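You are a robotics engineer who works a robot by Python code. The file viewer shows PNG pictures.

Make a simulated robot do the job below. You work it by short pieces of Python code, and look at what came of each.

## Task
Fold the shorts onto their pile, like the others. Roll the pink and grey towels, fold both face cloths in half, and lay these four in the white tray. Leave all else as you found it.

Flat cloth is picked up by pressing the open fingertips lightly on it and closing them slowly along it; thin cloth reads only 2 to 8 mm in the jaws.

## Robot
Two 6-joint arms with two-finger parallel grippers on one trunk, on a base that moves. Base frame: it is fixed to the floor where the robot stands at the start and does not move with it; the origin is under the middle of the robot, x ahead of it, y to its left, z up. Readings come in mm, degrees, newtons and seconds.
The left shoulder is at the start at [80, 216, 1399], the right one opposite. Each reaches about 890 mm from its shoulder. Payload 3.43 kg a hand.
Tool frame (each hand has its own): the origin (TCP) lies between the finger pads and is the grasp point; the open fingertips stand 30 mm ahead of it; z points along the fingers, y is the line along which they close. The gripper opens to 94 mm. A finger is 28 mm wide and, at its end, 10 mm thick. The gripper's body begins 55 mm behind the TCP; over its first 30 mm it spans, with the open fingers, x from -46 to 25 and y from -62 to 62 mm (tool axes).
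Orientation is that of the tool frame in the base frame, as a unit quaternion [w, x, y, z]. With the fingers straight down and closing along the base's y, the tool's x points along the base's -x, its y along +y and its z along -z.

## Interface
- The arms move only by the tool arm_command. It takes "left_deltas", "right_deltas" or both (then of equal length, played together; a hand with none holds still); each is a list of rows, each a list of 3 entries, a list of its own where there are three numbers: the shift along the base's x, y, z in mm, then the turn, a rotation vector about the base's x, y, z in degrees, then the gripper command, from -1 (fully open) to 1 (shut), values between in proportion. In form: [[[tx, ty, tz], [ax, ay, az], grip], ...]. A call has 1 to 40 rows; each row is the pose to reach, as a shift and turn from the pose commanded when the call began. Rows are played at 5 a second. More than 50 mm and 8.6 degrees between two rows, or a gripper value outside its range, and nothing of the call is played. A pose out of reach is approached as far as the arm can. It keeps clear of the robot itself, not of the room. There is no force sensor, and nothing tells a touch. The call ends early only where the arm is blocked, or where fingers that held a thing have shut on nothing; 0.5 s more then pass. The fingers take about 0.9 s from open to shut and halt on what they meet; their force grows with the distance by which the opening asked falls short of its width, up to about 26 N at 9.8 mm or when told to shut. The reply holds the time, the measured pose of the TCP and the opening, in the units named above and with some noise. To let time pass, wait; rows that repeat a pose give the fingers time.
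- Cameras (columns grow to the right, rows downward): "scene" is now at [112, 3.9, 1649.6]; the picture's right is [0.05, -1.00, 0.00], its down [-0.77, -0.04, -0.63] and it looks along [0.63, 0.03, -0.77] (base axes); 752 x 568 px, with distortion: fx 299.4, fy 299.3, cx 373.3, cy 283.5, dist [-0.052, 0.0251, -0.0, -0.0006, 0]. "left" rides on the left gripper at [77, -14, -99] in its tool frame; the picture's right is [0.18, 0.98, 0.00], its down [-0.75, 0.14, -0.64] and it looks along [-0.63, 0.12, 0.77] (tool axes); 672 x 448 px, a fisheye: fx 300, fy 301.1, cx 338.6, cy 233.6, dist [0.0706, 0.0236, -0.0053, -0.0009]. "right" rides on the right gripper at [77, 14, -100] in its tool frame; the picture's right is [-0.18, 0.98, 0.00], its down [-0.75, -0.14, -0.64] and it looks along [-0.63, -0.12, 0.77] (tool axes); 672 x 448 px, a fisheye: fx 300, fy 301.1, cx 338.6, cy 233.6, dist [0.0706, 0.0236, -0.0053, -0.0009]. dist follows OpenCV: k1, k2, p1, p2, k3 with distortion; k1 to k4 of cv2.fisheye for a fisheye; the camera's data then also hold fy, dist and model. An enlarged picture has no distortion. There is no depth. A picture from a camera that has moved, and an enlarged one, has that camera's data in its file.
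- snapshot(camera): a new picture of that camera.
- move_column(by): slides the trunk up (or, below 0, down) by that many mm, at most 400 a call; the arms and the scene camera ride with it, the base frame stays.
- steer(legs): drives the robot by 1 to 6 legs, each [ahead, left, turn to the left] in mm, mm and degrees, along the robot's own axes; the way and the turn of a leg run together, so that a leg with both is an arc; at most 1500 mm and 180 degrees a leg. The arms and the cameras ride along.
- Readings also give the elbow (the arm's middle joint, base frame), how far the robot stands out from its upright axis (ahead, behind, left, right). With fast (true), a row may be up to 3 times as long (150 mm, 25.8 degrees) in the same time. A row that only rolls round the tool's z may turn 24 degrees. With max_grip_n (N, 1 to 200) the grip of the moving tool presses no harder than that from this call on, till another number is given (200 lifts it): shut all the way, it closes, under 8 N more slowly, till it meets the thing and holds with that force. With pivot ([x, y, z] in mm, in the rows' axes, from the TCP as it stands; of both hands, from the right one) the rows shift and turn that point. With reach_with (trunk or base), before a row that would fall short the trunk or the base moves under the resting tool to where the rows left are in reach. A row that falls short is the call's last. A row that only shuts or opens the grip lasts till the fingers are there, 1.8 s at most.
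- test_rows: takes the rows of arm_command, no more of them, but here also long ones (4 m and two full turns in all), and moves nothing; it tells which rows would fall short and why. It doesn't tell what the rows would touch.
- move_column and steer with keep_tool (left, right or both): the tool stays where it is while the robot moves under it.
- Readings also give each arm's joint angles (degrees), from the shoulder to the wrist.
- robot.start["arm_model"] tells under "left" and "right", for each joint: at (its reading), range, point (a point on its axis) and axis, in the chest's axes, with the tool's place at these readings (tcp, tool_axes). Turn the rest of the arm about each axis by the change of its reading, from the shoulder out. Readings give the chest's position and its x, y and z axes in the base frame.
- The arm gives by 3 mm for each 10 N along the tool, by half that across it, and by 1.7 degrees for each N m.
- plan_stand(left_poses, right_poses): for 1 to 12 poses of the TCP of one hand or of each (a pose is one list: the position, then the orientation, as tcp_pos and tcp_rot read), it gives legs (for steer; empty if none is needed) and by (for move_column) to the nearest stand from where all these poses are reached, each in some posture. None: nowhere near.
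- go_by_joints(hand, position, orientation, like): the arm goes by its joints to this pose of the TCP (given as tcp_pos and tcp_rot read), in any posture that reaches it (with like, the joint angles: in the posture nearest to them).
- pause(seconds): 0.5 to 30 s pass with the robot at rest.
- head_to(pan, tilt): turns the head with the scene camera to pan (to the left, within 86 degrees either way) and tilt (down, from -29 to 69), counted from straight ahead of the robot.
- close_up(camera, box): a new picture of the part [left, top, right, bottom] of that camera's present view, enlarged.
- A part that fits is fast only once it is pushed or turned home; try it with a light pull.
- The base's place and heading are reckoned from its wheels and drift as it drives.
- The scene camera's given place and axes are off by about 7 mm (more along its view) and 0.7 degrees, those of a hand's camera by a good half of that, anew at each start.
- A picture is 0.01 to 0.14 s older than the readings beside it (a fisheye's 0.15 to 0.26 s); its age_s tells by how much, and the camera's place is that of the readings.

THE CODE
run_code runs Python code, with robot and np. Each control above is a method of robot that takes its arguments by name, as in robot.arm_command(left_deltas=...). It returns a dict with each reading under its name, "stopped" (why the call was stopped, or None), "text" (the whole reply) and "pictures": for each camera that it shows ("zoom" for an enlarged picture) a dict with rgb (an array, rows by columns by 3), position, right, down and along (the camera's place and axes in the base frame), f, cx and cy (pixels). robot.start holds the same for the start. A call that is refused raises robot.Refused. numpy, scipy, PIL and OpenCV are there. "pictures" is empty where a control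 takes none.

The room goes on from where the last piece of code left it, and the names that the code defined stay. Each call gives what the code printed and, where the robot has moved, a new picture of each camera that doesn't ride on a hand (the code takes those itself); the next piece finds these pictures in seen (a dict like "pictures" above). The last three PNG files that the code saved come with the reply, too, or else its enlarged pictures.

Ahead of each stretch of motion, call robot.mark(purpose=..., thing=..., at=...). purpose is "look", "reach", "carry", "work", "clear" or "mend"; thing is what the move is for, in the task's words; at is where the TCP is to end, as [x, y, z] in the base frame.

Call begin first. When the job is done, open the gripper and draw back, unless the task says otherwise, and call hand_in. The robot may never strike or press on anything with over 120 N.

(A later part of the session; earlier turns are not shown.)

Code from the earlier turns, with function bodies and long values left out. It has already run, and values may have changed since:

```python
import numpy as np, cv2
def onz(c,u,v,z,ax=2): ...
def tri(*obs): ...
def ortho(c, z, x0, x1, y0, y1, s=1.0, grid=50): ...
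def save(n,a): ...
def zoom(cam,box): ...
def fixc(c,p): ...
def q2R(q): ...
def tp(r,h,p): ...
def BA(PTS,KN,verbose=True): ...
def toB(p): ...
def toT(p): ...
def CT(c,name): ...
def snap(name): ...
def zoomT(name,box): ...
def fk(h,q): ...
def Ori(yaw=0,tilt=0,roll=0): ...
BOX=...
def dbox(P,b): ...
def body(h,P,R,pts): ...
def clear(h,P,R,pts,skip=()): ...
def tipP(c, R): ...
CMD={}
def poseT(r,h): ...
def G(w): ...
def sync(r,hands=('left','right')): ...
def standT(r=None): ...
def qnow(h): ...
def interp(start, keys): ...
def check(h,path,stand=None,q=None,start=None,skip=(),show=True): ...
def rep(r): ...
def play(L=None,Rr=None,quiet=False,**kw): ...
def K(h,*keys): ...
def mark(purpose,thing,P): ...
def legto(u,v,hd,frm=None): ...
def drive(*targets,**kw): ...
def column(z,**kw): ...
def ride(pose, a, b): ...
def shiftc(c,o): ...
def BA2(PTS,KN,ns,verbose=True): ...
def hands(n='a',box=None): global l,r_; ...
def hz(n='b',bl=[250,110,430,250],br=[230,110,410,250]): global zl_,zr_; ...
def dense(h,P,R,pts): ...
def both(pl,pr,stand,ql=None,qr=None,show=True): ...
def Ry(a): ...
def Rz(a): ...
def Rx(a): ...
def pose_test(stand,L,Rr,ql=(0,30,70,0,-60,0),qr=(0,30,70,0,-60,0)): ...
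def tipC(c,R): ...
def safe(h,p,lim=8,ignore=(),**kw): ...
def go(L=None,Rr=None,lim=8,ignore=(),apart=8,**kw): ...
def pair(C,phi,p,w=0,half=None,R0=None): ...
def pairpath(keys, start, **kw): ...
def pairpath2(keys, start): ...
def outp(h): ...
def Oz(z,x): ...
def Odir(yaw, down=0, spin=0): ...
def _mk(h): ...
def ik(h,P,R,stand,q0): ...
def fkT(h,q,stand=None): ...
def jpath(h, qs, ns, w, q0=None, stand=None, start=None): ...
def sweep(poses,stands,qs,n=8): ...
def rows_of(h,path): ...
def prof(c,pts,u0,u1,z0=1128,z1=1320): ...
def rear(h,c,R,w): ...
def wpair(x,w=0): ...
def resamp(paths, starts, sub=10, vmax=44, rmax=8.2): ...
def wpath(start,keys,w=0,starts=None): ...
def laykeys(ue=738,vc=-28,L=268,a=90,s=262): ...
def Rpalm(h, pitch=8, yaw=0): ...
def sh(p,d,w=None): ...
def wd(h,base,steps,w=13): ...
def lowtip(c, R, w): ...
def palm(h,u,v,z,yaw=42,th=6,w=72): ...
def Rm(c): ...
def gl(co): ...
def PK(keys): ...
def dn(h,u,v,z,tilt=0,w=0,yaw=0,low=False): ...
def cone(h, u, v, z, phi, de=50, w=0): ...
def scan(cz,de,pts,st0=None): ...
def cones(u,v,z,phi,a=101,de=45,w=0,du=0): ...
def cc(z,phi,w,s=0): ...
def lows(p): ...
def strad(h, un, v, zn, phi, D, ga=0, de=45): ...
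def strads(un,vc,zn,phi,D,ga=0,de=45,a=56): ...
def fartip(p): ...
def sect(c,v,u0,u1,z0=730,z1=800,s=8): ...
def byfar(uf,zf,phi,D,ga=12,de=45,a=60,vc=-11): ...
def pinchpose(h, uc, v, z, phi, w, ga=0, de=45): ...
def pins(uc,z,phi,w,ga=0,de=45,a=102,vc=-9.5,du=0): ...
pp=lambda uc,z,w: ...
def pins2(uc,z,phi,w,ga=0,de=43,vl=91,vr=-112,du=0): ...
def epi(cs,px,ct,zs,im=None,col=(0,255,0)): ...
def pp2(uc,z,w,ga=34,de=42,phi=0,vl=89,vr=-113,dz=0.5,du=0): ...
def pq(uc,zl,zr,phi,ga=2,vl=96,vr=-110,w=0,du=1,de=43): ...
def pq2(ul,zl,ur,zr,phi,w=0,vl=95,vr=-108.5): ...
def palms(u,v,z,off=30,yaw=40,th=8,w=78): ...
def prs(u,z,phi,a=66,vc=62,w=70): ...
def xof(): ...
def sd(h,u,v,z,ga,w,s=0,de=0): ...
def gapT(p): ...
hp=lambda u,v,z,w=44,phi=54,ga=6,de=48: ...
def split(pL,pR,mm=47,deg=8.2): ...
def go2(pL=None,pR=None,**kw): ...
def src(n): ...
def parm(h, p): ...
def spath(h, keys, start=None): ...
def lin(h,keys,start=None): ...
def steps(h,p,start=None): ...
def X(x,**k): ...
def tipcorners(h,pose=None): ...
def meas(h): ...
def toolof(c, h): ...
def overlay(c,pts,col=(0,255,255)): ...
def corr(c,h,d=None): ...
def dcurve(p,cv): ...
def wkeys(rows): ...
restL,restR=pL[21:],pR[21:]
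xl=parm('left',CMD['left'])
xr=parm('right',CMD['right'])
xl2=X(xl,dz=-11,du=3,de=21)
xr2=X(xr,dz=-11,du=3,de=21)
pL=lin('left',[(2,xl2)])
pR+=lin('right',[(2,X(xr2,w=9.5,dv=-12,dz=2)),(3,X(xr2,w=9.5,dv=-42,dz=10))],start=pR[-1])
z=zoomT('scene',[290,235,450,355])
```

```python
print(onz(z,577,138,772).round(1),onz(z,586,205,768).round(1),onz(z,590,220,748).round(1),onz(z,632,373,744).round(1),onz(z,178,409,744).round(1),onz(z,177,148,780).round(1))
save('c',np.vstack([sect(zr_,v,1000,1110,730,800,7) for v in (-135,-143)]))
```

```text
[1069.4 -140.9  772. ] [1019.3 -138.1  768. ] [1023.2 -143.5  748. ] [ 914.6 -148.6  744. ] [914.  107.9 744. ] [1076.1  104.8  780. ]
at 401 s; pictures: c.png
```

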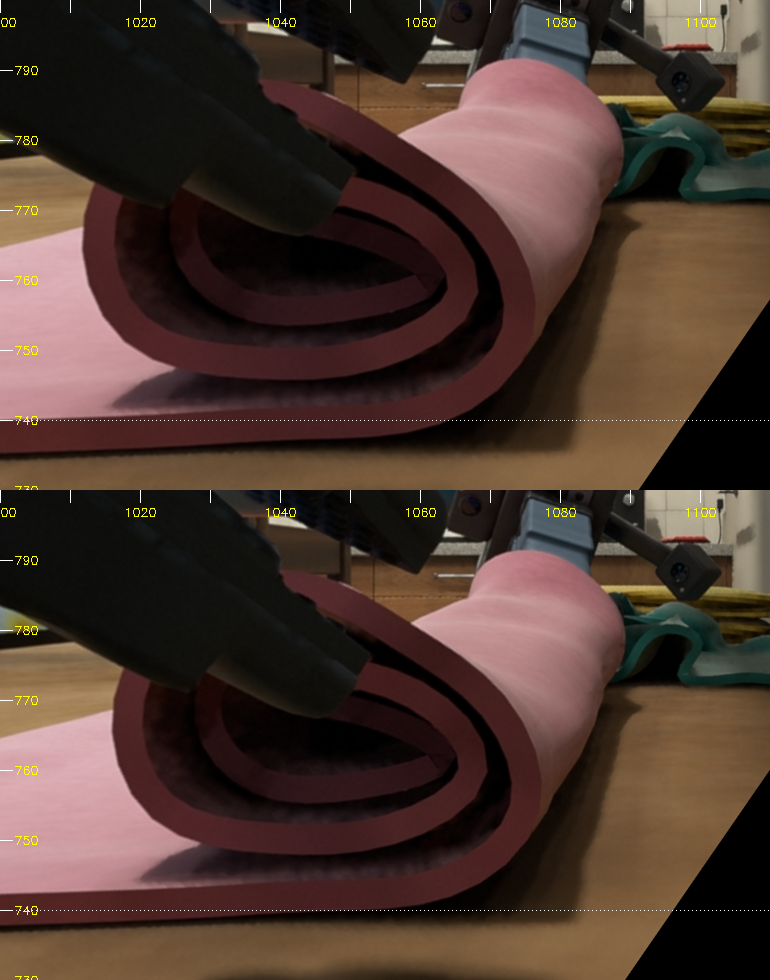

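```python
pR=spath('right',[(2,[1050,-162,818,6,22,225,21]),(2,[1049,-164,828,6,40,178,21]),(6,[1048,-164,815,5,76,40,21]),(3,[1048,-158,790,5,88,-20,21]),(2,[1048,-138,779,5,88,-27,21]),(2,[1048,-117,777,5,86,-27,21])])
b=parm('right',pR[-1])
pR+=lin('right',[(1,X(b,w=66,dz=-3,du=-0.5)),(1,X(b,w=46,dz=-6,du=-1)),(1,X(b,w=28,dz=-8.5,du=-1)),(1,X(b,w=19,dz=-9.5,du=-1)),(1,X(b,w=19,dz=-9.5,du=-1))],start=pR[-1])
print(steps('right',pR),[lows(p).min() for p in pR])
mark('reach','pink towel',pR[-1][0])
go(None,pR,lim=-8,fast=True)
z=zoomT('scene',[290,235,450,355]); save('z',z['rgb']); hz('b',[220,60,460,300],[200,60,460,320])
```

```text
[(18, np.float64(7.9)), (12, np.float64(13.1)), (7, np.float64(21.3)), (3, np.float64(25.7)), (1, np.float64(23.4)), (1, np.float64(23.5)), (2, np.float64(23.4)), (3, np.float64(23.1)), (3, np.float64(22.5)), (4, np.float64(21.7)), (7, np.float64(23.7)), (10, np.float64(22.9)), (9, np.float64(13.4)), (11, np.float64(4.9)), (12, np.float64(2.1)), (10, np.float64(0.0)), (11, np.float64(0.0)), (3, np.float64(0.0)), (3, np.float64(0.0)), (2, np.float64(0.0)), (1, np.float64(0.0)), (0, np.float64(0.0))] [np.float64(783.8), np.float64(795.6), np.float64(804.2), np.float64(802.4), np.float64(803.1), np.float64(792.3), np.float64(785.0), np.float64(780.6), np.float64(775.3), np.float64(776.9), np.float64(783.4), np.float64(780.8), np.float64(761.4), np.float64(751.0), np.float64(745.3), np.float64(744.0), np.float64(743.7), np.float64(745.0), np.float64(746.2), np.float64(747.5), np.float64(748.4), np.float64(748.4)]
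right 22 rows step 18 25.7 short [] 
  q end [ 15.  42.  43.  68. -97. 109.] min [  15.   42.   42.   68. -104. -152.] max [ 19.  45.  51.  70. -97. 110.] dq 26.0 
  near [((-7, 20), ('body', 'table')), ((31, 7), ('fore', 'wall')), ((32, 2), ('cam', 'table'))]
  arms apart (214, 16)
left [1050.   136.2  789.6] err [-2.1 -0.7  0.8] rot 0.3 w 3.4 q [   8.   38.   53.   69.  -92. -162.]
right [1043.3 -143.7  779.6] err [-1.3  1.2  1.3] rot 0.2 w 20.5 q [ 14.  42.  44.  68. -98. 109.]
stand [ 385.8   30.1   -0.3 1161.1] t 405.9 stopped None
at 406 s; pictures: scene, z.png, b.png
```

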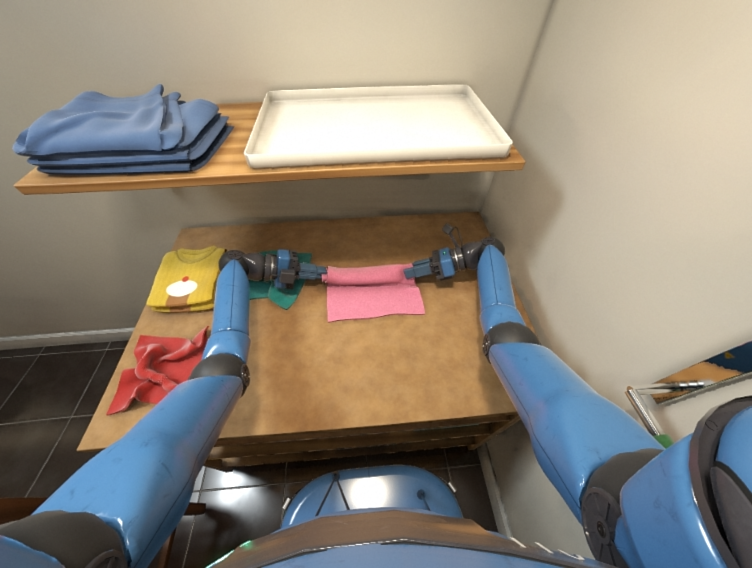

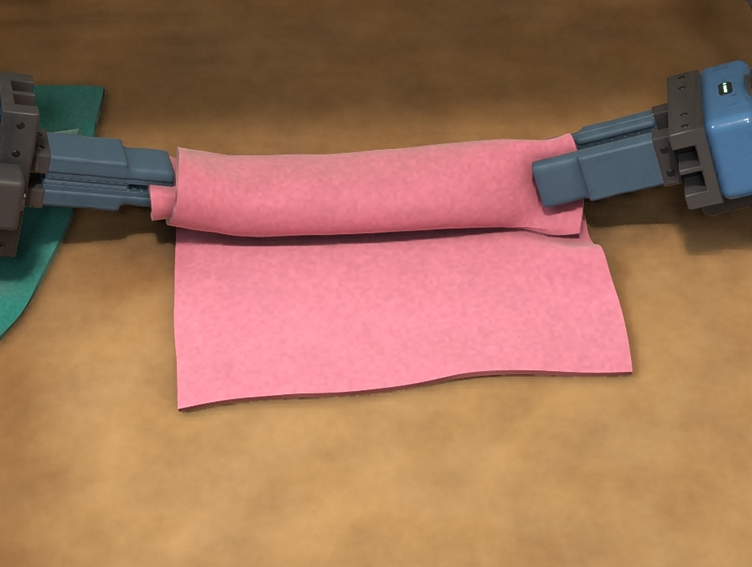

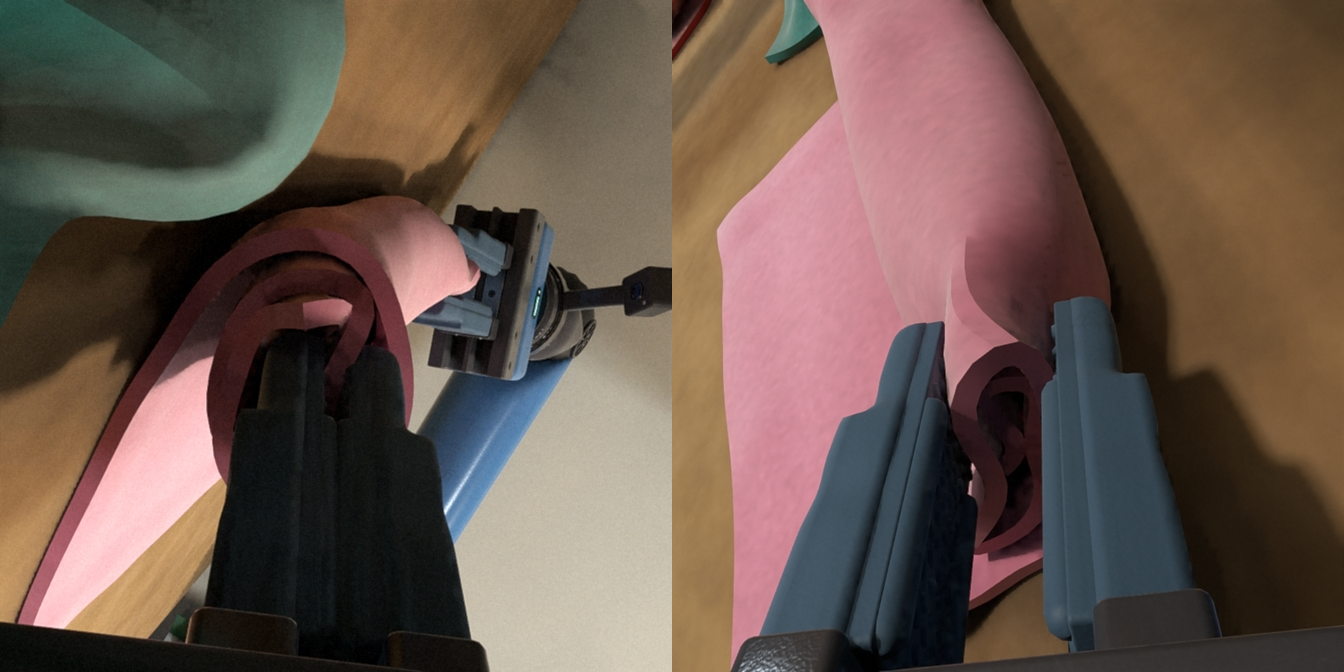

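```python
xl=parm('left',CMD['left'])
pL=lin('left',[(1,X(xl,w=9.5)),(2,X(xl,w=9.5,dv=12,dz=2)),(2,X(xl,w=9.5,dv=34,dz=9))])
go(pL,None,lim=-8)
z=zoomT('scene',[290,235,450,355]); save('z',z['rgb']); hz('b',[220,60,460,300],[200,60,460,320])
zc=corr(zl_,'left'); save('c',np.vstack([sect(zc,v,1000,1110,730,800,7) for v in (108,120)]))
```

```text
left 5 rows step 12 0 short [] 
  q end [  12.   40.   51.   69.  -95. -164.] min [   9.   38.   51.   69.  -95. -164.] max [  12.   40.   51.   69.  -92. -163.] dq 1.0 
  near [((6, 0), ('body', 'table'))]
  arms apart (214, 0)
STOPPED clock: 407.2
left_tcp_pos: [1028.0, 265.5, 793.9]
left_tcp_rot: [0.567, 0.796, 0.212, -0.028]
left_gripper_width: 9.0
left_joint angles: [10.5, 38.4, 0.0, 52.3, 69.2, -94.1, -163.0]
left_elbow: [682.0, 364.0, 900.0]
right_tcp_pos: [1052.3, -34.0, 779.8]
right_tcp_rot: [-0.487, 0.699, 0.436, 0.29]
right_gripper_width: 21.1
right_joint angles: [14.5, 41.4, 0.0, 44.2, 68.2, -97.7, 109.6]
right_elbow: [746.0, -177.0, 914.0]
left joints allow a turn about the tool's z of: [10.0, -330.0]
trunk travel left (down, up): [-493.0, 347.0]
robot x, y, heading: [378.1, 72.3, 5.7]
stands out: [750.0, 410.0, 370.0, 420.0]
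chest position: [380.3, 70.5, 1161.1]
chest axes: [[0.995, 0.0995, -0.0001], [-0.0995, 0.995, -0.0003], [0.0001, 0.0003, 1.0]]
head pan, tilt: [-5.0, 52.1]
stopped in row 4 (right hand): the held thing left the tool; the commanded pose is now the measured one
left [1050.1  156.6  793.9] err [ -2.  -14.3  -3.9] rot 0.3 w 9.0 q [  10.   38.   52.   69.  -94. -163.]
right [1043.  -143.8  779.8] err [-1.6  1.1  1.5] rot 0.3 w 21.1 q [ 14.  41.  44.  68. -98. 110.]
stand [ 385.6   30.4   -0.3 1161.1] t 407.2 stopped stopped in row 4 (right hand): the held thing left the tool; the commanded pose is now the measured one
at 407 s; pictures: scene, z.png, b.png, c.png
```

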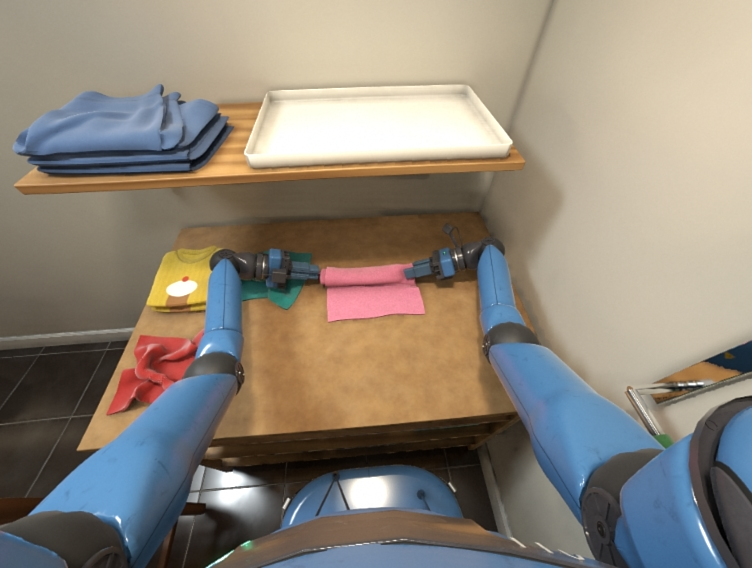

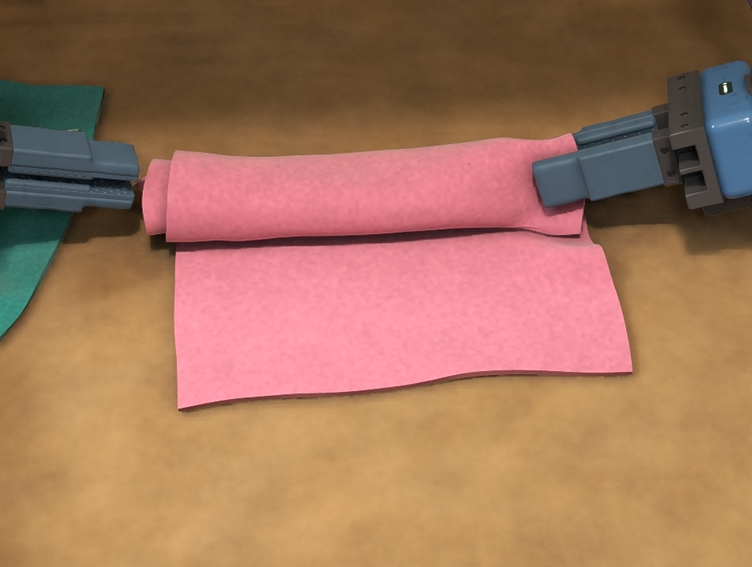

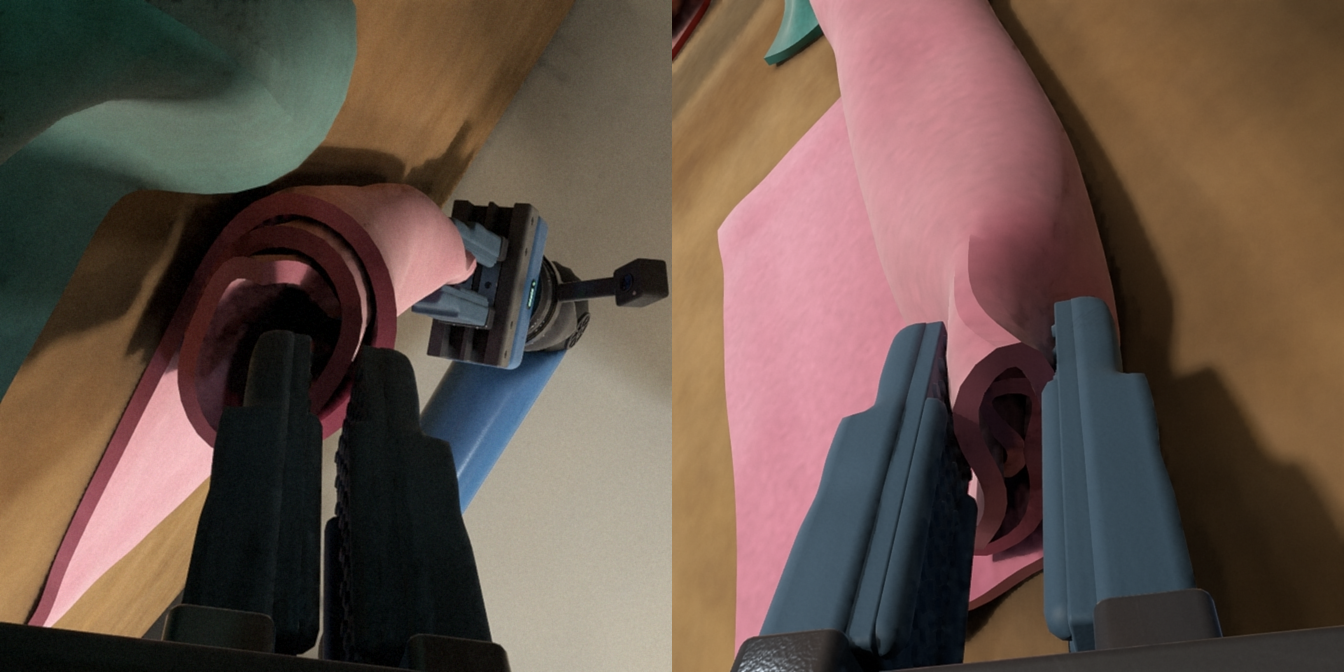

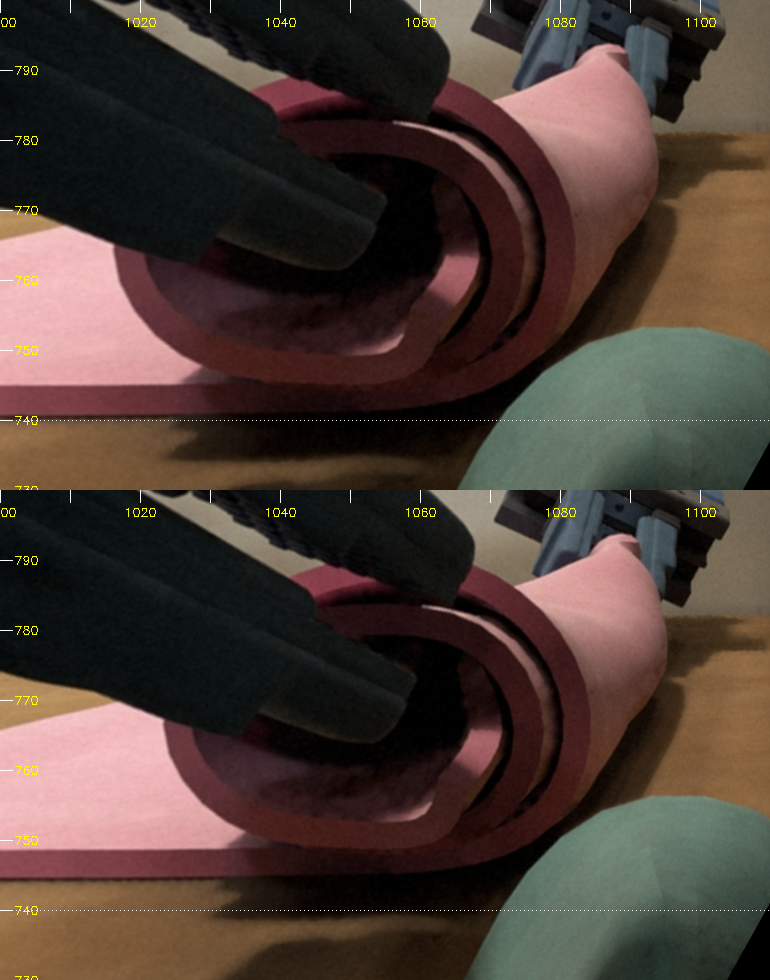

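```python
pL=spath('left',[(2,[1054,142,820,6,16,238,21]),(3,[1053,146,842,6,40,178,21]),(6,[1052,144,820,5,76,40,21]),(3,[1052,138,792,5,90,-20,21]),(2,[1052,114,780,5,90,-27,21]),(2,[1052,89,778,5,88,-27,21])])
b=parm('left',pL[-1])
pL+=lin('left',[(1,X(b,w=66,dz=-3.5,du=-0.5)),(1,X(b,w=46,dz=-6.5,du=-1)),(1,X(b,w=28,dz=-9,du=-1)),(1,X(b,w=18,dz=-10,du=-1)),(1,X(b,w=18,dz=-10,du=-1))],start=pL[-1])
print(steps('left',pL),[lows(p).min() for p in pL])
mark('reach','pink towel',pL[-1][0])
go(pL,None,lim=-8,fast=True)
z=zoomT('scene',[290,235,450,355]); save('z',z['rgb']); hz('b',[220,60,480,320],[200,60,460,320])
```

```text
[(23, np.float64(5.1)), (16, np.float64(9.2)), (11, np.float64(15.4)), (8, np.float64(21.9)), (3, np.float64(22.7)), (1, np.float64(22.0)), (2, np.float64(23.1)), (4, np.float64(23.7)), (5, np.float64(23.7)), (5, np.float64(23.1)), (6, np.float64(22.0)), (8, np.float64(23.7)), (11, np.float64(22.9)), (10, np.float64(13.4)), (12, np.float64(4.9)), (15, np.float64(2.1)), (12, np.float64(0.0)), (13, np.float64(0.0)), (4, np.float64(0.0)), (3, np.float64(0.0)), (2, np.float64(0.0)), (1, np.float64(0.0)), (0, np.float64(0.0))] [np.float64(782.1), np.float64(797.7), np.float64(808.1), np.float64(817.7), np.float64(816.4), np.float64(817.4), np.float64(805.4), np.float64(796.2), np.float64(790.0), np.float64(782.4), np.float64(781.9), np.float64(786.9), np.float64(783.4), np.float64(763.0), np.float64(752.0), np.float64(745.9), np.float64(744.6), np.float64(744.3), np.float64(745.5), np.float64(746.7), np.float64(748.0), np.float64(749.1), np.float64(749.1)]
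left 23 rows step 23 23.7 short [] 
  q end [  7.  38.  50.  69. -91. 115.] min [   7.   38.   50.   69.  -99. -155.] max [ 12.  39.  62.  70. -91. 117.] dq 23.0 
  near [((-6, 21), ('body', 'table'))]
  arms apart (194, 22)
left [1049.   116.1  778.4] err [ 0.4 -0.8 -0.4] rot 0.4 w 19.2 q [  6.  38.  50.  69. -91. 114.]
right [1043.2 -144.   779.7] err [-1.4  0.9  1.4] rot 0.1 w 20.5 q [ 14.  41.  44.  68. -98. 110.]
stand [ 385.6   30.    -0.3 1161.1] t 412.2 stopped None
at 412 s; pictures: scene, z.png, b.png
```

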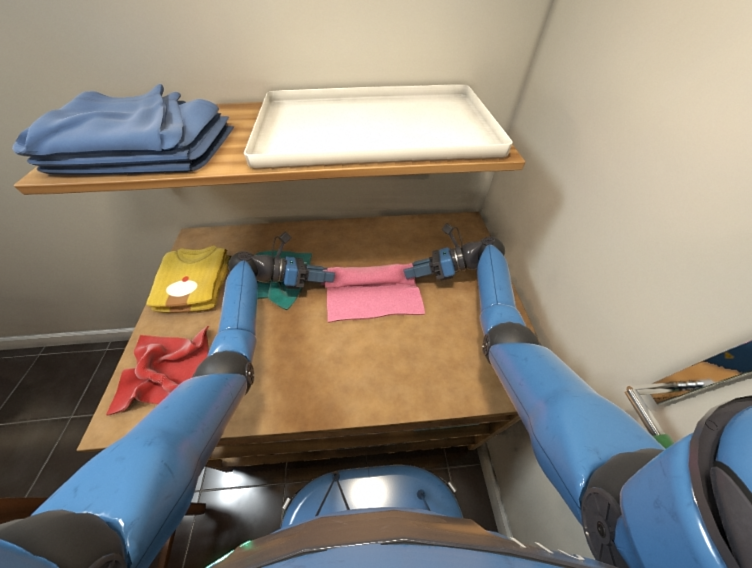

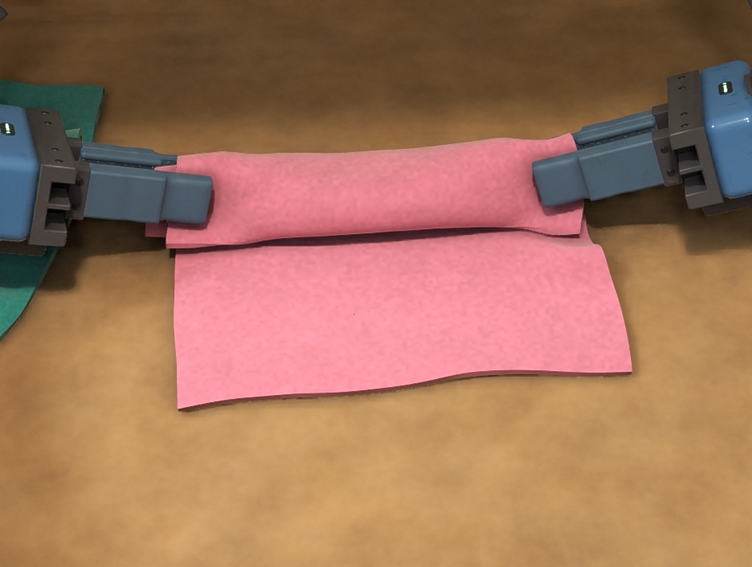

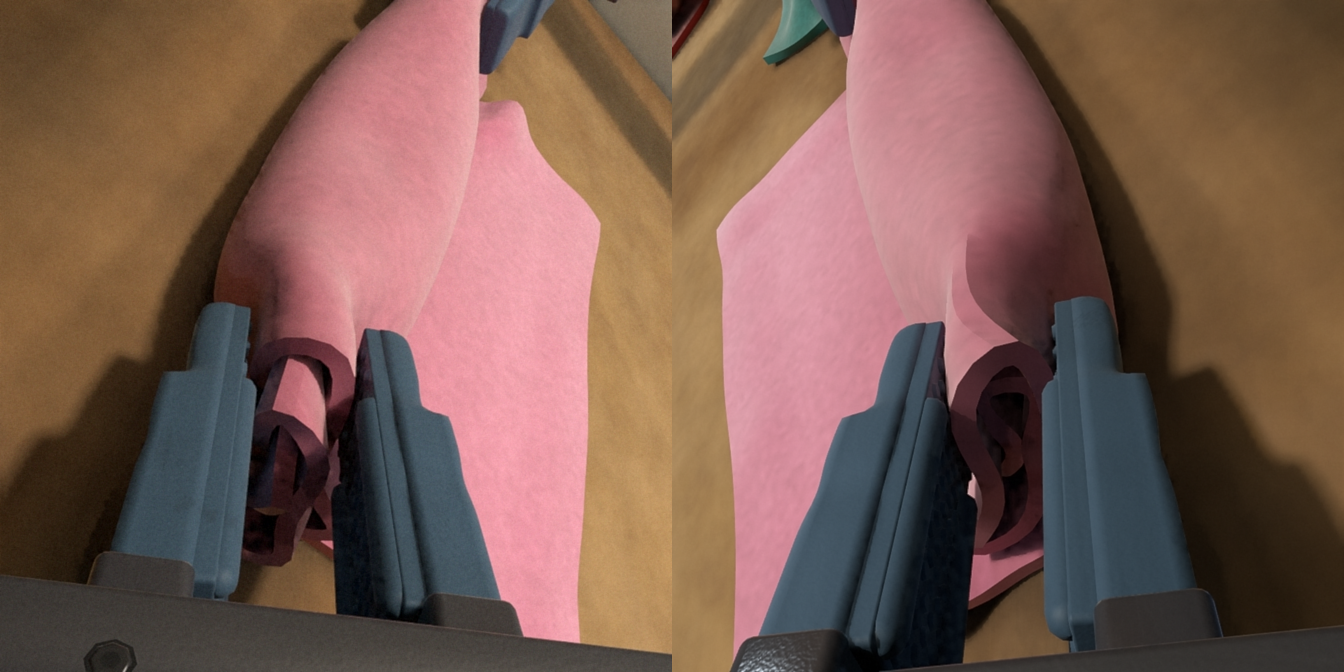

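```python
xl=parm('left',CMD['left']); xr=parm('right',CMD['right']); print(xl.round(1),xr.round(1))
def wkeys2(rows,wl,wr):
    L=[(n,[u[0],vc+a,z_,ga,wl,s[0],de]) for n,u,vc,a,z_,ga,s,de in rows]
    R_=[(n,[u[1],vc-a,z_,ga,wr,s[1],de]) for n,u,vc,a,z_,ga,s,de in rows]
    return spath('left',L),spath('right',R_)
pL,pR=wkeys2([(4,(1052,1049),-12,103.5,786,5,(8,8),17),(7,(1058,1056),-10,104,796,6,(100,100),17),(6,(1076,1074),-8,104,803,8,(172,172),23),(4,(1092,1090),-8,104,787,10,(198,198),30)],16,17)
print(steps('left',pL)); print([lows(p)[[0,2,3]].tolist() for p in pL[::2]])
mark('work','pink towel',pR[-1][0])
go(pL,pR,lim=-8,fast=True)
z=zoomT('scene',[290,225,450,345]); save('z',z['rgb']); hz('b',[200,40,480,320],[200,40,480,320])
```

```text
[1051.   89.  768.    5.   18.  -27.   21.] [1047.  -117.   767.5    5.    19.   -27.    21. ]
[(5, np.float64(7.7)), (5, np.float64(8.5)), (4, np.float64(9.2)), (3, np.float64(9.9)), (2, np.float64(11.1)), (2, np.float64(12.5)), (2, np.float64(13.4)), (2, np.float64(13.9)), (2, np.float64(14.0)), (2, np.float64(13.7)), (2, np.float64(13.0)), (2, np.float64(12.8)), (3, np.float64(13.2)), (4, np.float64(13.0)), (4, np.float64(12.3)), (4, np.float64(11.1)), (4, np.float64(9.3)), (4, np.float64(7.9)), (5, np.float64(7.1)), (6, np.float64(6.2)), (7, np.float64(5.1))]
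[[756.1, 768.3, 885.2], [770.0, 787.6, 894.9], [770.7, 778.9, 895.3], [770.3, 768.0, 880.9], [773.6, 766.3, 852.7], [776.9, 768.7, 820.9], [777.8, 772.0, 795.6], [783.0, 787.8, 783.0], [788.8, 806.9, 783.2], [784.5, 807.6, 786.2], [771.5, 795.3, 788.1]]
left 21 rows step 7 14.0 short [] 
  q end [   5.   43.   51.   60.  -88. -102.] min [   5.   38.   50.   60.  -92. -102.] max [  8.  43.  53.  73. -88. 107.] dq 14.0 
  near [((2, 0), ('body', 'table')), ((19, 15), ('cam', 'table'))]
right 21 rows step 7 14.0 short [] 
  q end [  12.   46.   45.   60.  -92. -108.] min [  12.   42.   42.   60.  -98. -108.] max [ 15.  46.  47.  72. -92. 101.] dq 14.0 
  near [((1, 0), ('body', 'table')), ((19, 15), ('cam', 'table'))]
  arms apart (194, 20)
STOPPED clock: 415.8
left_tcp_pos: [1047.8, 233.8, 812.9]
left_tcp_rot: [0.355, 0.354, 0.743, -0.444]
left_gripper_width: 17.4
left_joint angles: [7.0, 39.8, 0.0, 53.1, 69.3, -90.6, -61.3]
left_elbow: [692.0, 350.0, 907.0]
right_tcp_pos: [1072.0, -27.2, 813.5]
right_tcp_rot: [0.306, -0.427, 0.703, 0.479]
right_gripper_width: 17.7
right_joint angles: [13.7, 43.0, 0.0, 47.4, 69.2, -96.4, -66.0]
right_elbow: [753.0, -175.0, 921.0]
left joints allow a turn about the tool's z of: [110.0, -230.0]
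right joints allow a turn about the tool's z of: [230.0, -100.0]
trunk travel left (down, up): [-493.0, 347.0]
robot x, y, heading: [378.1, 72.3, 5.7]
stands out: [730.0, 410.0, 350.0, 410.0]
chest position: [380.5, 70.2, 1161.1]
chest axes: [[0.995, 0.0995, -0.0003], [-0.0995, 0.995, 0.0], [0.0003, 0.0001, 1.0]]
head pan, tilt: [-5.0, 52.1]
stopped in row 16 (right hand): the held thing left the tool; the commanded pose is now the measured one
left [1066.5  123.   812.9] err [-21.    1.4  10.9] rot 43.7 w 17.4 q [  7.  40.  53.  69. -91. -61.]
right [1063.3 -139.1  813.5] err [-22.2  -1.5  11.5] rot 44.0 w 17.7 q [ 14.  43.  47.  69. -96. -66.]
stand [ 385.8   30.    -0.3 1161.1] t 415.8 stopped stopped in row 16 (right hand): the held thing left the tool; the commanded pose is now the measured one
at 416 s; pictures: scene, z.png, b.png
```

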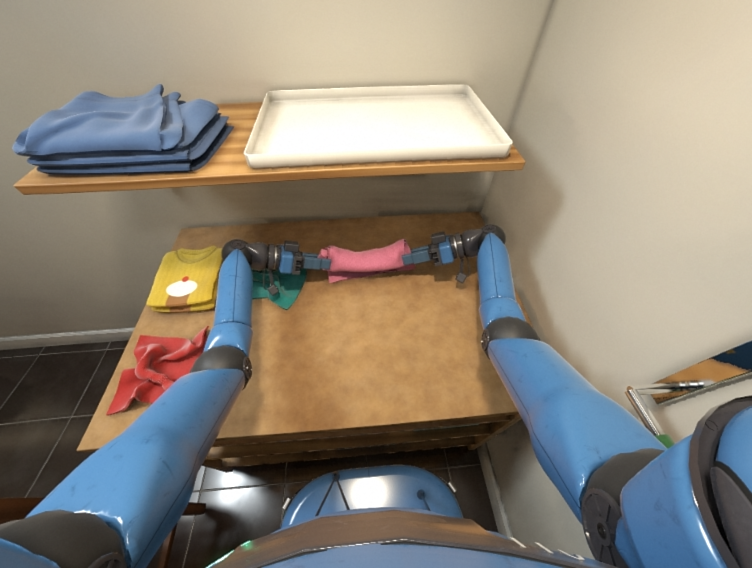

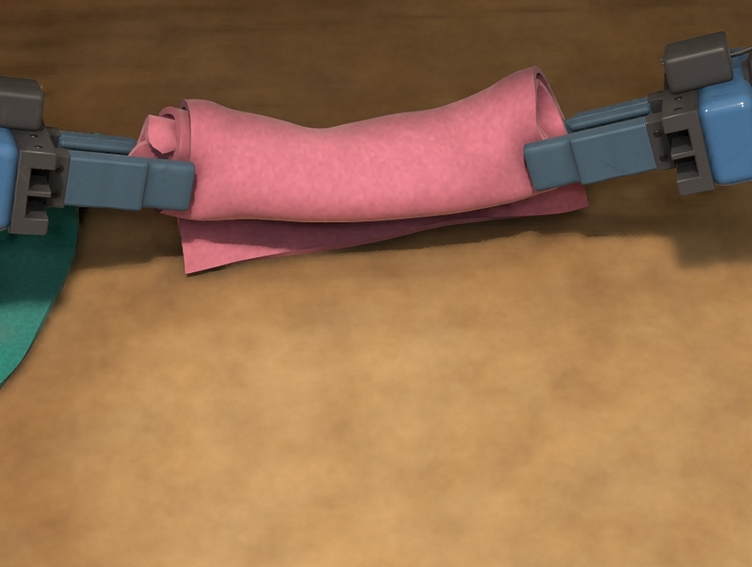

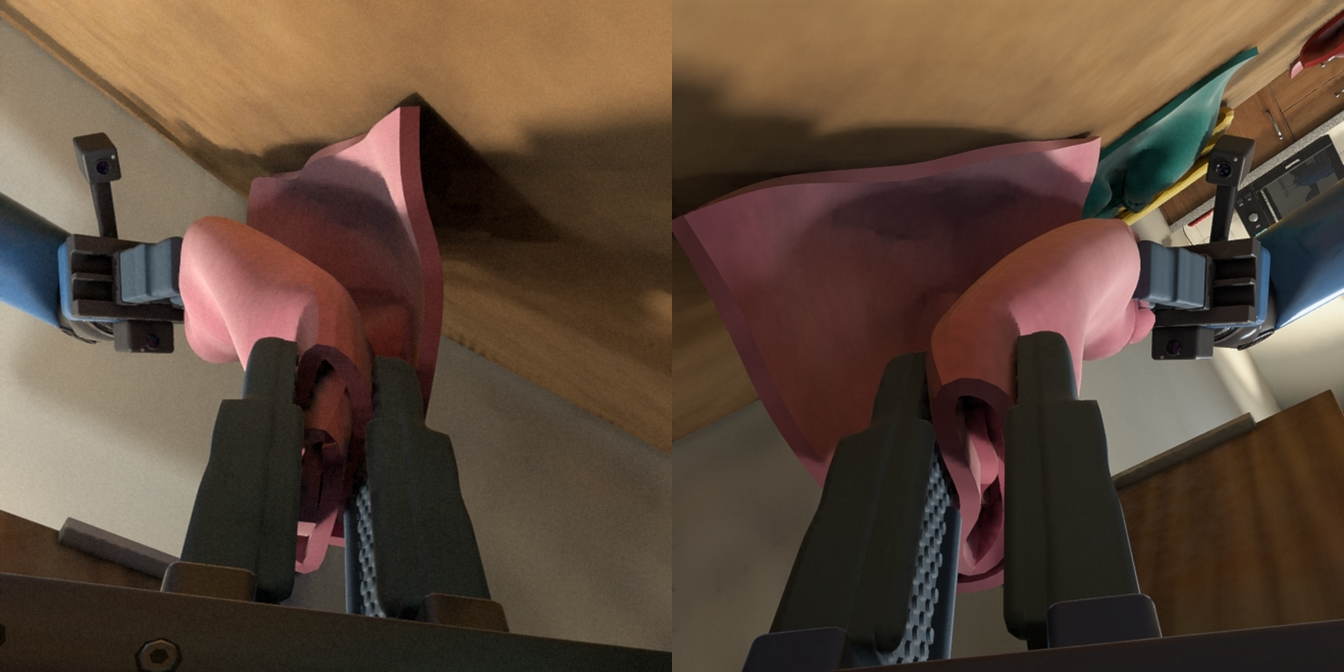

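```python
xl=parm('left',CMD['left']); xr=parm('right',CMD['right']); print(xl.round(1),xr.round(1))
print(onz(z,187,274,744).round(1),onz(z,588,208,744).round(1),onz(z,588,208,752).round(1), tri([z,zr_],[(588,208),(0,218)]) if False else '')
pL,pR=wkeys2([(2,(1074,1073),-8,104,795,8,(158,157),23),(3,(1090,1089),-8,104,783,10,(162,160),28),(2,(1098,1097),-8,104,775,11,(165,163),31)],15,15)
print([lows(p)[[0,2,3]].tolist() for p in pL])
go(pL,pR,lim=-8)
z=zoomT('scene',[290,225,450,345]); save('z',z['rgb']); hz('b',[200,40,480,320],[200,40,480,320])
```

```text
[1070.    95.2  802.3    7.2   16.   154.1   20.7] [1066.8 -111.3  802.9    7.3   17.   153.8   20.7]
[1043.2  102.8  744. ] [1074.1 -151.7  744. ] [1067.4 -149.5  752. ] 
[[781.1, 789.9, 781.1], [777.9, 789.3, 779.7], [774.4, 788.8, 779.1], [770.9, 788.4, 779.1], [767.3, 788.0, 778.9], [763.8, 787.4, 778.4], [760.4, 786.8, 777.7]]
left 7 rows step 7 2.2 short [] 
  q end [  5.  44.  48.  59. -85. -70.] min [  5.  40.  48.  59. -90. -70.] max [  7.  44.  53.  68. -85. -63.] dq 2.0 
  near [((18, 1), ('cam', 'table'))]
right 7 rows step 6 2.1 short [] 
  q end [ 11.  47.  41.  59. -90. -75.] min [ 11.  43.  41.  59. -96. -75.] max [ 14.  47.  46.  68. -90. -68.] dq 2.0 
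  near [((19, 1), ('cam', 'table'))]
  arms apart (193, 6)
left [1093.2  120.8  790.9] err [ 0.1 -0.5  0.4] rot 0.3 w 16.7 q [  5.  44.  48.  59. -86. -70.]
right [1092.2 -136.9  789.9] err [ 0.1  0.3 -0.6] rot 0.4 w 15.8 q [ 12.  47.  41.  59. -90. -75.]
stand [ 386.    30.    -0.3 1161.1] t 417.7 stopped None
at 418 s; pictures: scene, z.png, b.png
```

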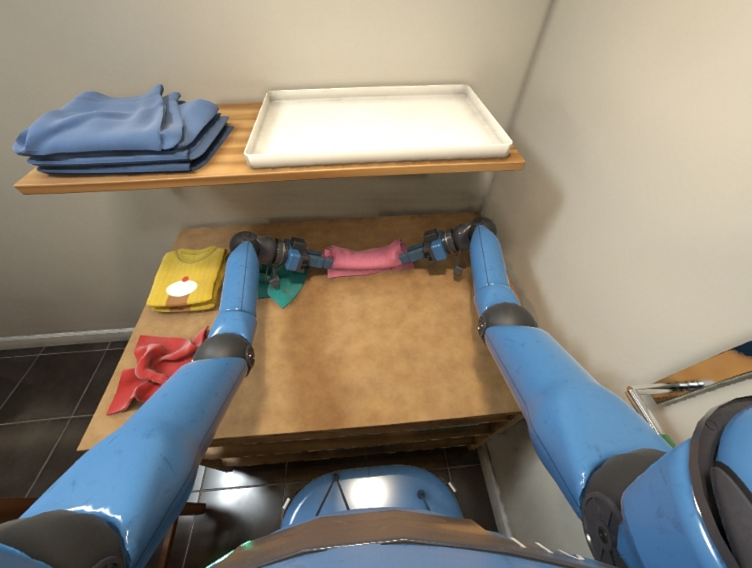

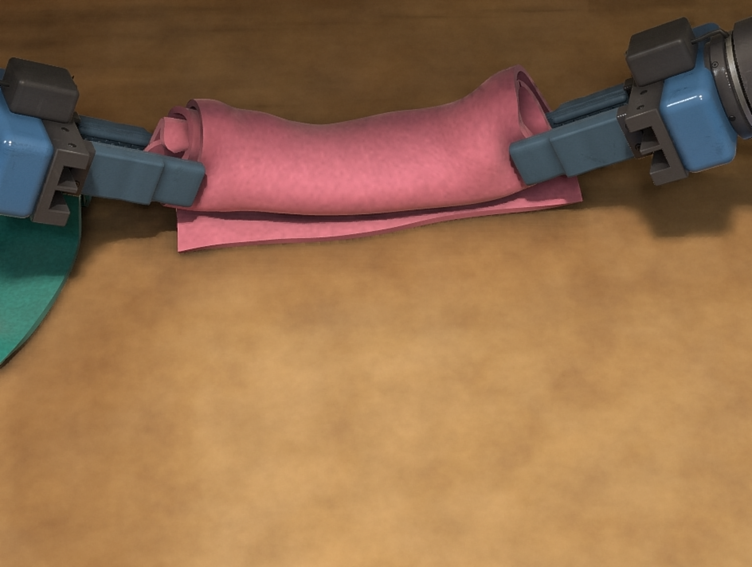

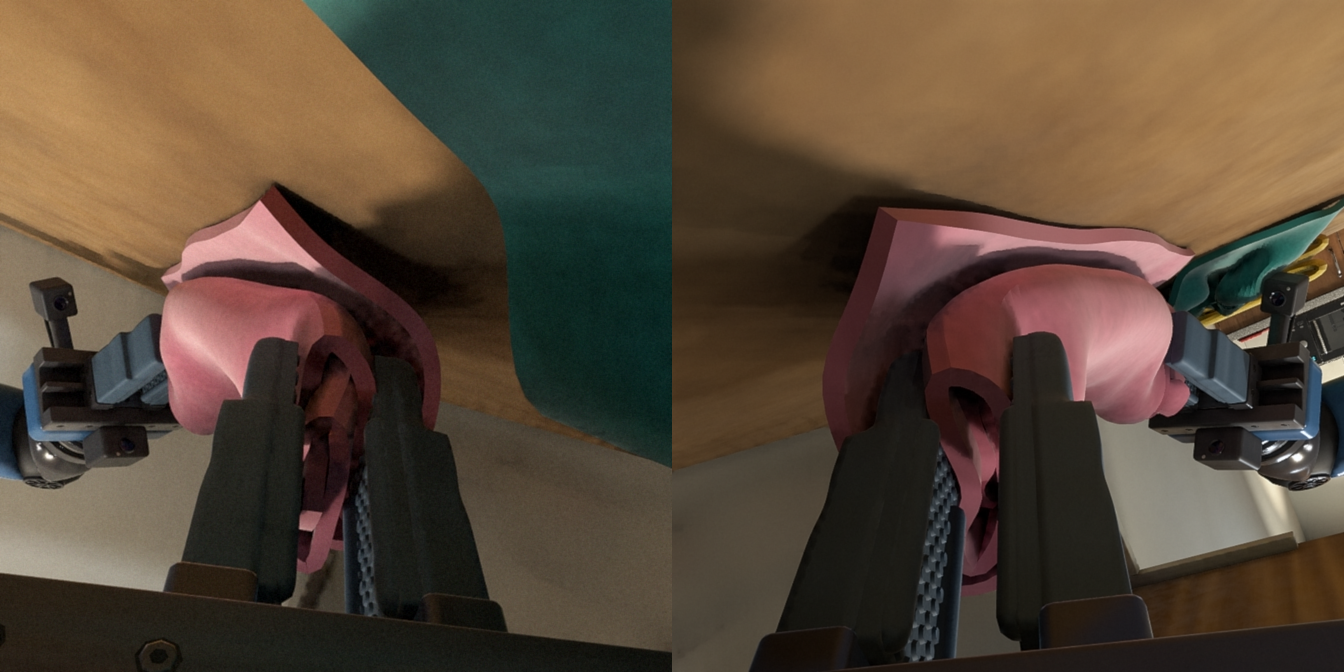

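```python
pL,pR=wkeys2([(3,(1091,1095),-8,104,770,11,(186,170),31)],15,15)
def openA(h,p,w):
    # keep the far finger where it is, open the near one
    P,R,w0=p; y=R[:,1]*(-np.sign(R[0,1])); return [P+y*(w-w0-4)/2,R,w]
for h,p,sg in (('left',pL,1),('right',pR,-1)):
    b=p[-1]; a1=openA(h,b,32); a2=openA(h,b,52); a2[0][2]=a1[0][2]=b[0][2]+1
    p+=[a1,a2,sh(a2,[0,sg*1,0]),sh(a2,[0,sg*10,1]),sh(a2,[0,sg*22,4]),sh(a2,[0,sg*36,10]),sh(a2,[0,sg*44,22])]
print([lows(p)[[0,2,3]].tolist() for p in pL],[lows(p)[[0,2,3]].tolist() for p in pR])
go(pL[:3],pR[:3],lim=-8)
mark('clear','pink towel',pR[-1][0])
go(pL[3:],pR[3:],lim=-8)
z=zoomT('scene',[290,225,450,345]); save('z',z['rgb']); hz('b',[200,40,480,320],[200,40,480,320])
```

```text
[[760.2, 789.8, 774.4], [760.3, 793.3, 772.1], [757.3, 787.9, 770.8], [757.6, 788.9, 771.8], [756.7, 788.9, 771.8], [756.7, 788.9, 771.8], [757.7, 789.9, 772.8], [760.7, 792.9, 775.8], [766.7, 798.9, 781.8], [778.7, 810.9, 793.8]] [[758.8, 785.3, 775.9], [757.6, 785.2, 773.6], [756.4, 785.1, 771.4], [756.2, 786.1, 772.4], [754.7, 786.1, 772.4], [754.7, 786.1, 772.4], [755.7, 787.1, 773.4], [758.7, 790.1, 776.4], [764.7, 796.1, 782.4], [776.7, 808.1, 794.4]]
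left 3 rows step 3 7.0 short [] 
  q end [  5.  42.  50.  59. -86. -91.] min [  5.  42.  49.  59. -86. -91.] max [  5.  43.  50.  59. -86. -77.] dq 7.0 
  near [((9, 2), ('cam', 'table'))]
right 3 rows step 2 2.3 short [] 
  q end [ 12.  47.  41.  59. -90. -82.] min [ 11.  47.  41.  59. -90. -82.] max [ 12.  47.  41.  59. -90. -77.] dq 2.0 
  near [((12, 2), ('cam', 'table'))]
  arms apart (193, 0)
left [1086.   120.9  785.9] err [-0.1 -0.3  0.4] rot 0.5 w 16.7 q [  5.  42.  51.  58. -86. -90.]
right [1089.4 -137.2  785.4] err [-0.7  0.  -0.1] rot 0.3 w 15.8 q [ 12.  46.  42.  59. -90. -82.]
stand [ 385.4   30.    -0.3 1161.1] t 418.7 stopped None
left 7 rows step 15 0 short [] 
  q end [  9.  39.  59.  59. -93. -88.] min [  5.  38.  53.  59. -93. -90.] max [  9.  40.  59.  59. -86. -88.] dq 4.0 
  near [((10, 0), ('cam', 'table'))]
right 7 rows step 15 0 short [] 
  q end [ 15.  44.  50.  59. -96. -79.] min [ 11.  42.  45.  59. -96. -81.] max [ 15.  45.  50.  59. -91. -79.] dq 5.0 
  near [((13, 0), ('cam', 'table'))]
  arms apart (186, 1)
left [1069.1  163.4  808.2] err [-0.7  0.5 -0.3] rot 0.1 w 51.8 q [  9.  39.  60.  59. -93. -88.]
right [1074.  -176.9  808.1] err [-0.4 -0.2 -0.4] rot 0.4 w 51.8 q [ 16.  44.  50.  60. -96. -79.]
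stand [ 385.7   30.1   -0.3 1161.1] t 420.6 stopped None
at 421 s; pictures: scene, z.png, b.png
```

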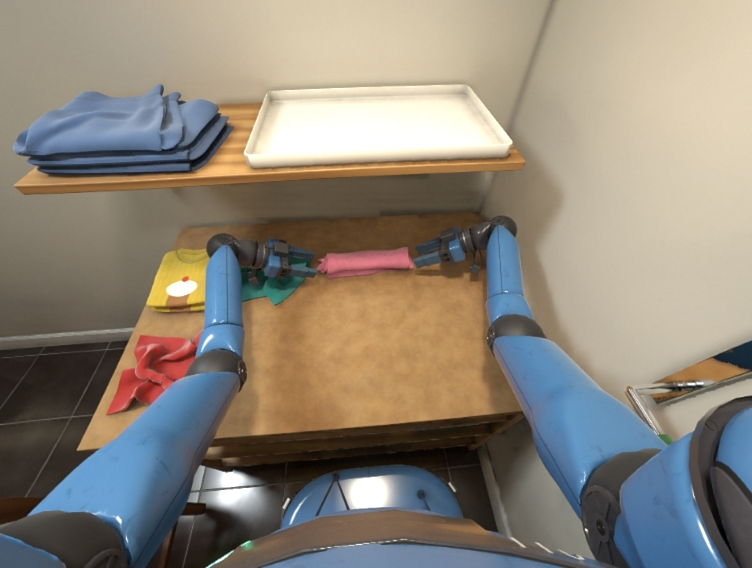

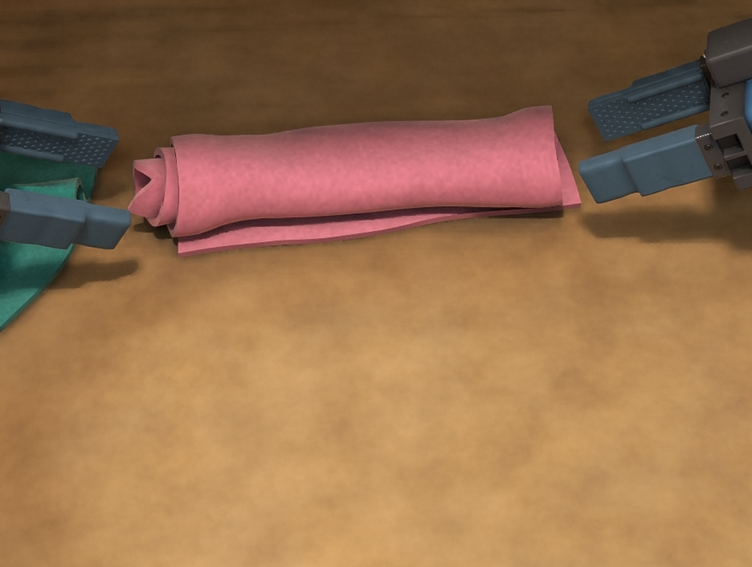

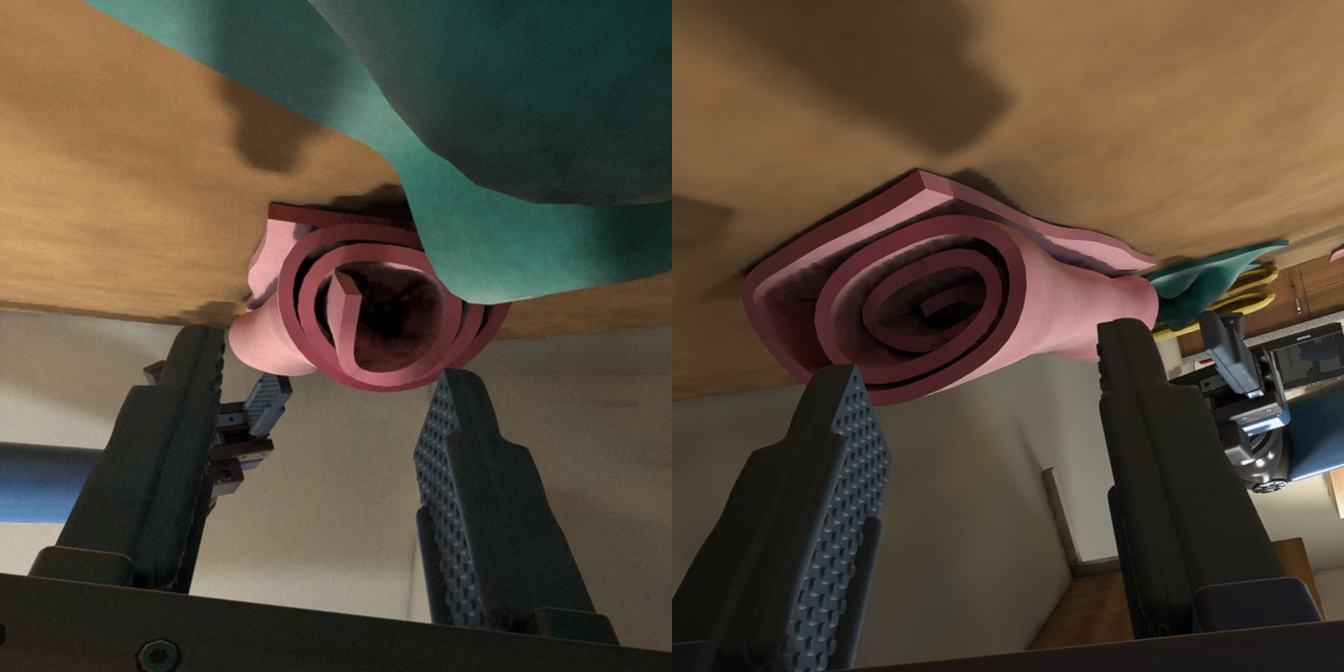

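```python
for k,v in BOX.items(): print(k,v)
save('o',ortho(z,760,980,1200,-190,190,2.0,50))
print(np.round(qnow('left')),np.round(qnow('right')))
```

```text
table ([653, -421, 0], [1345, 620, 740])
shelf ([1015, -308, 1098], [1350, 625, 1117])
back ([1353, -2000, 0], [1500, 3000, 2500])
wall ([-2000, -700, 0], [2000, -460, 2500])
rail1 ([-400, -465, 1305], [638, -364, 1332])
rail2 ([-400, -465, 650], [640, -355, 982])
dining ([-900, 495, 0], [355, 1400, 755])
chair ([200, 625, 0], [590, 1100, 930])
tray ([1030, -320, 1116], [1345, 215, 1150])
pile ([1040, 275, 1116], [1320, 592, 1141])
grey ([-135, -400, 1105], [125, -352, 1340])
[  9.  39.  60.  59. -93. -88.] [ 16.  44.  50.  60. -96. -79.]
at 421 s; pictures: o.png
```

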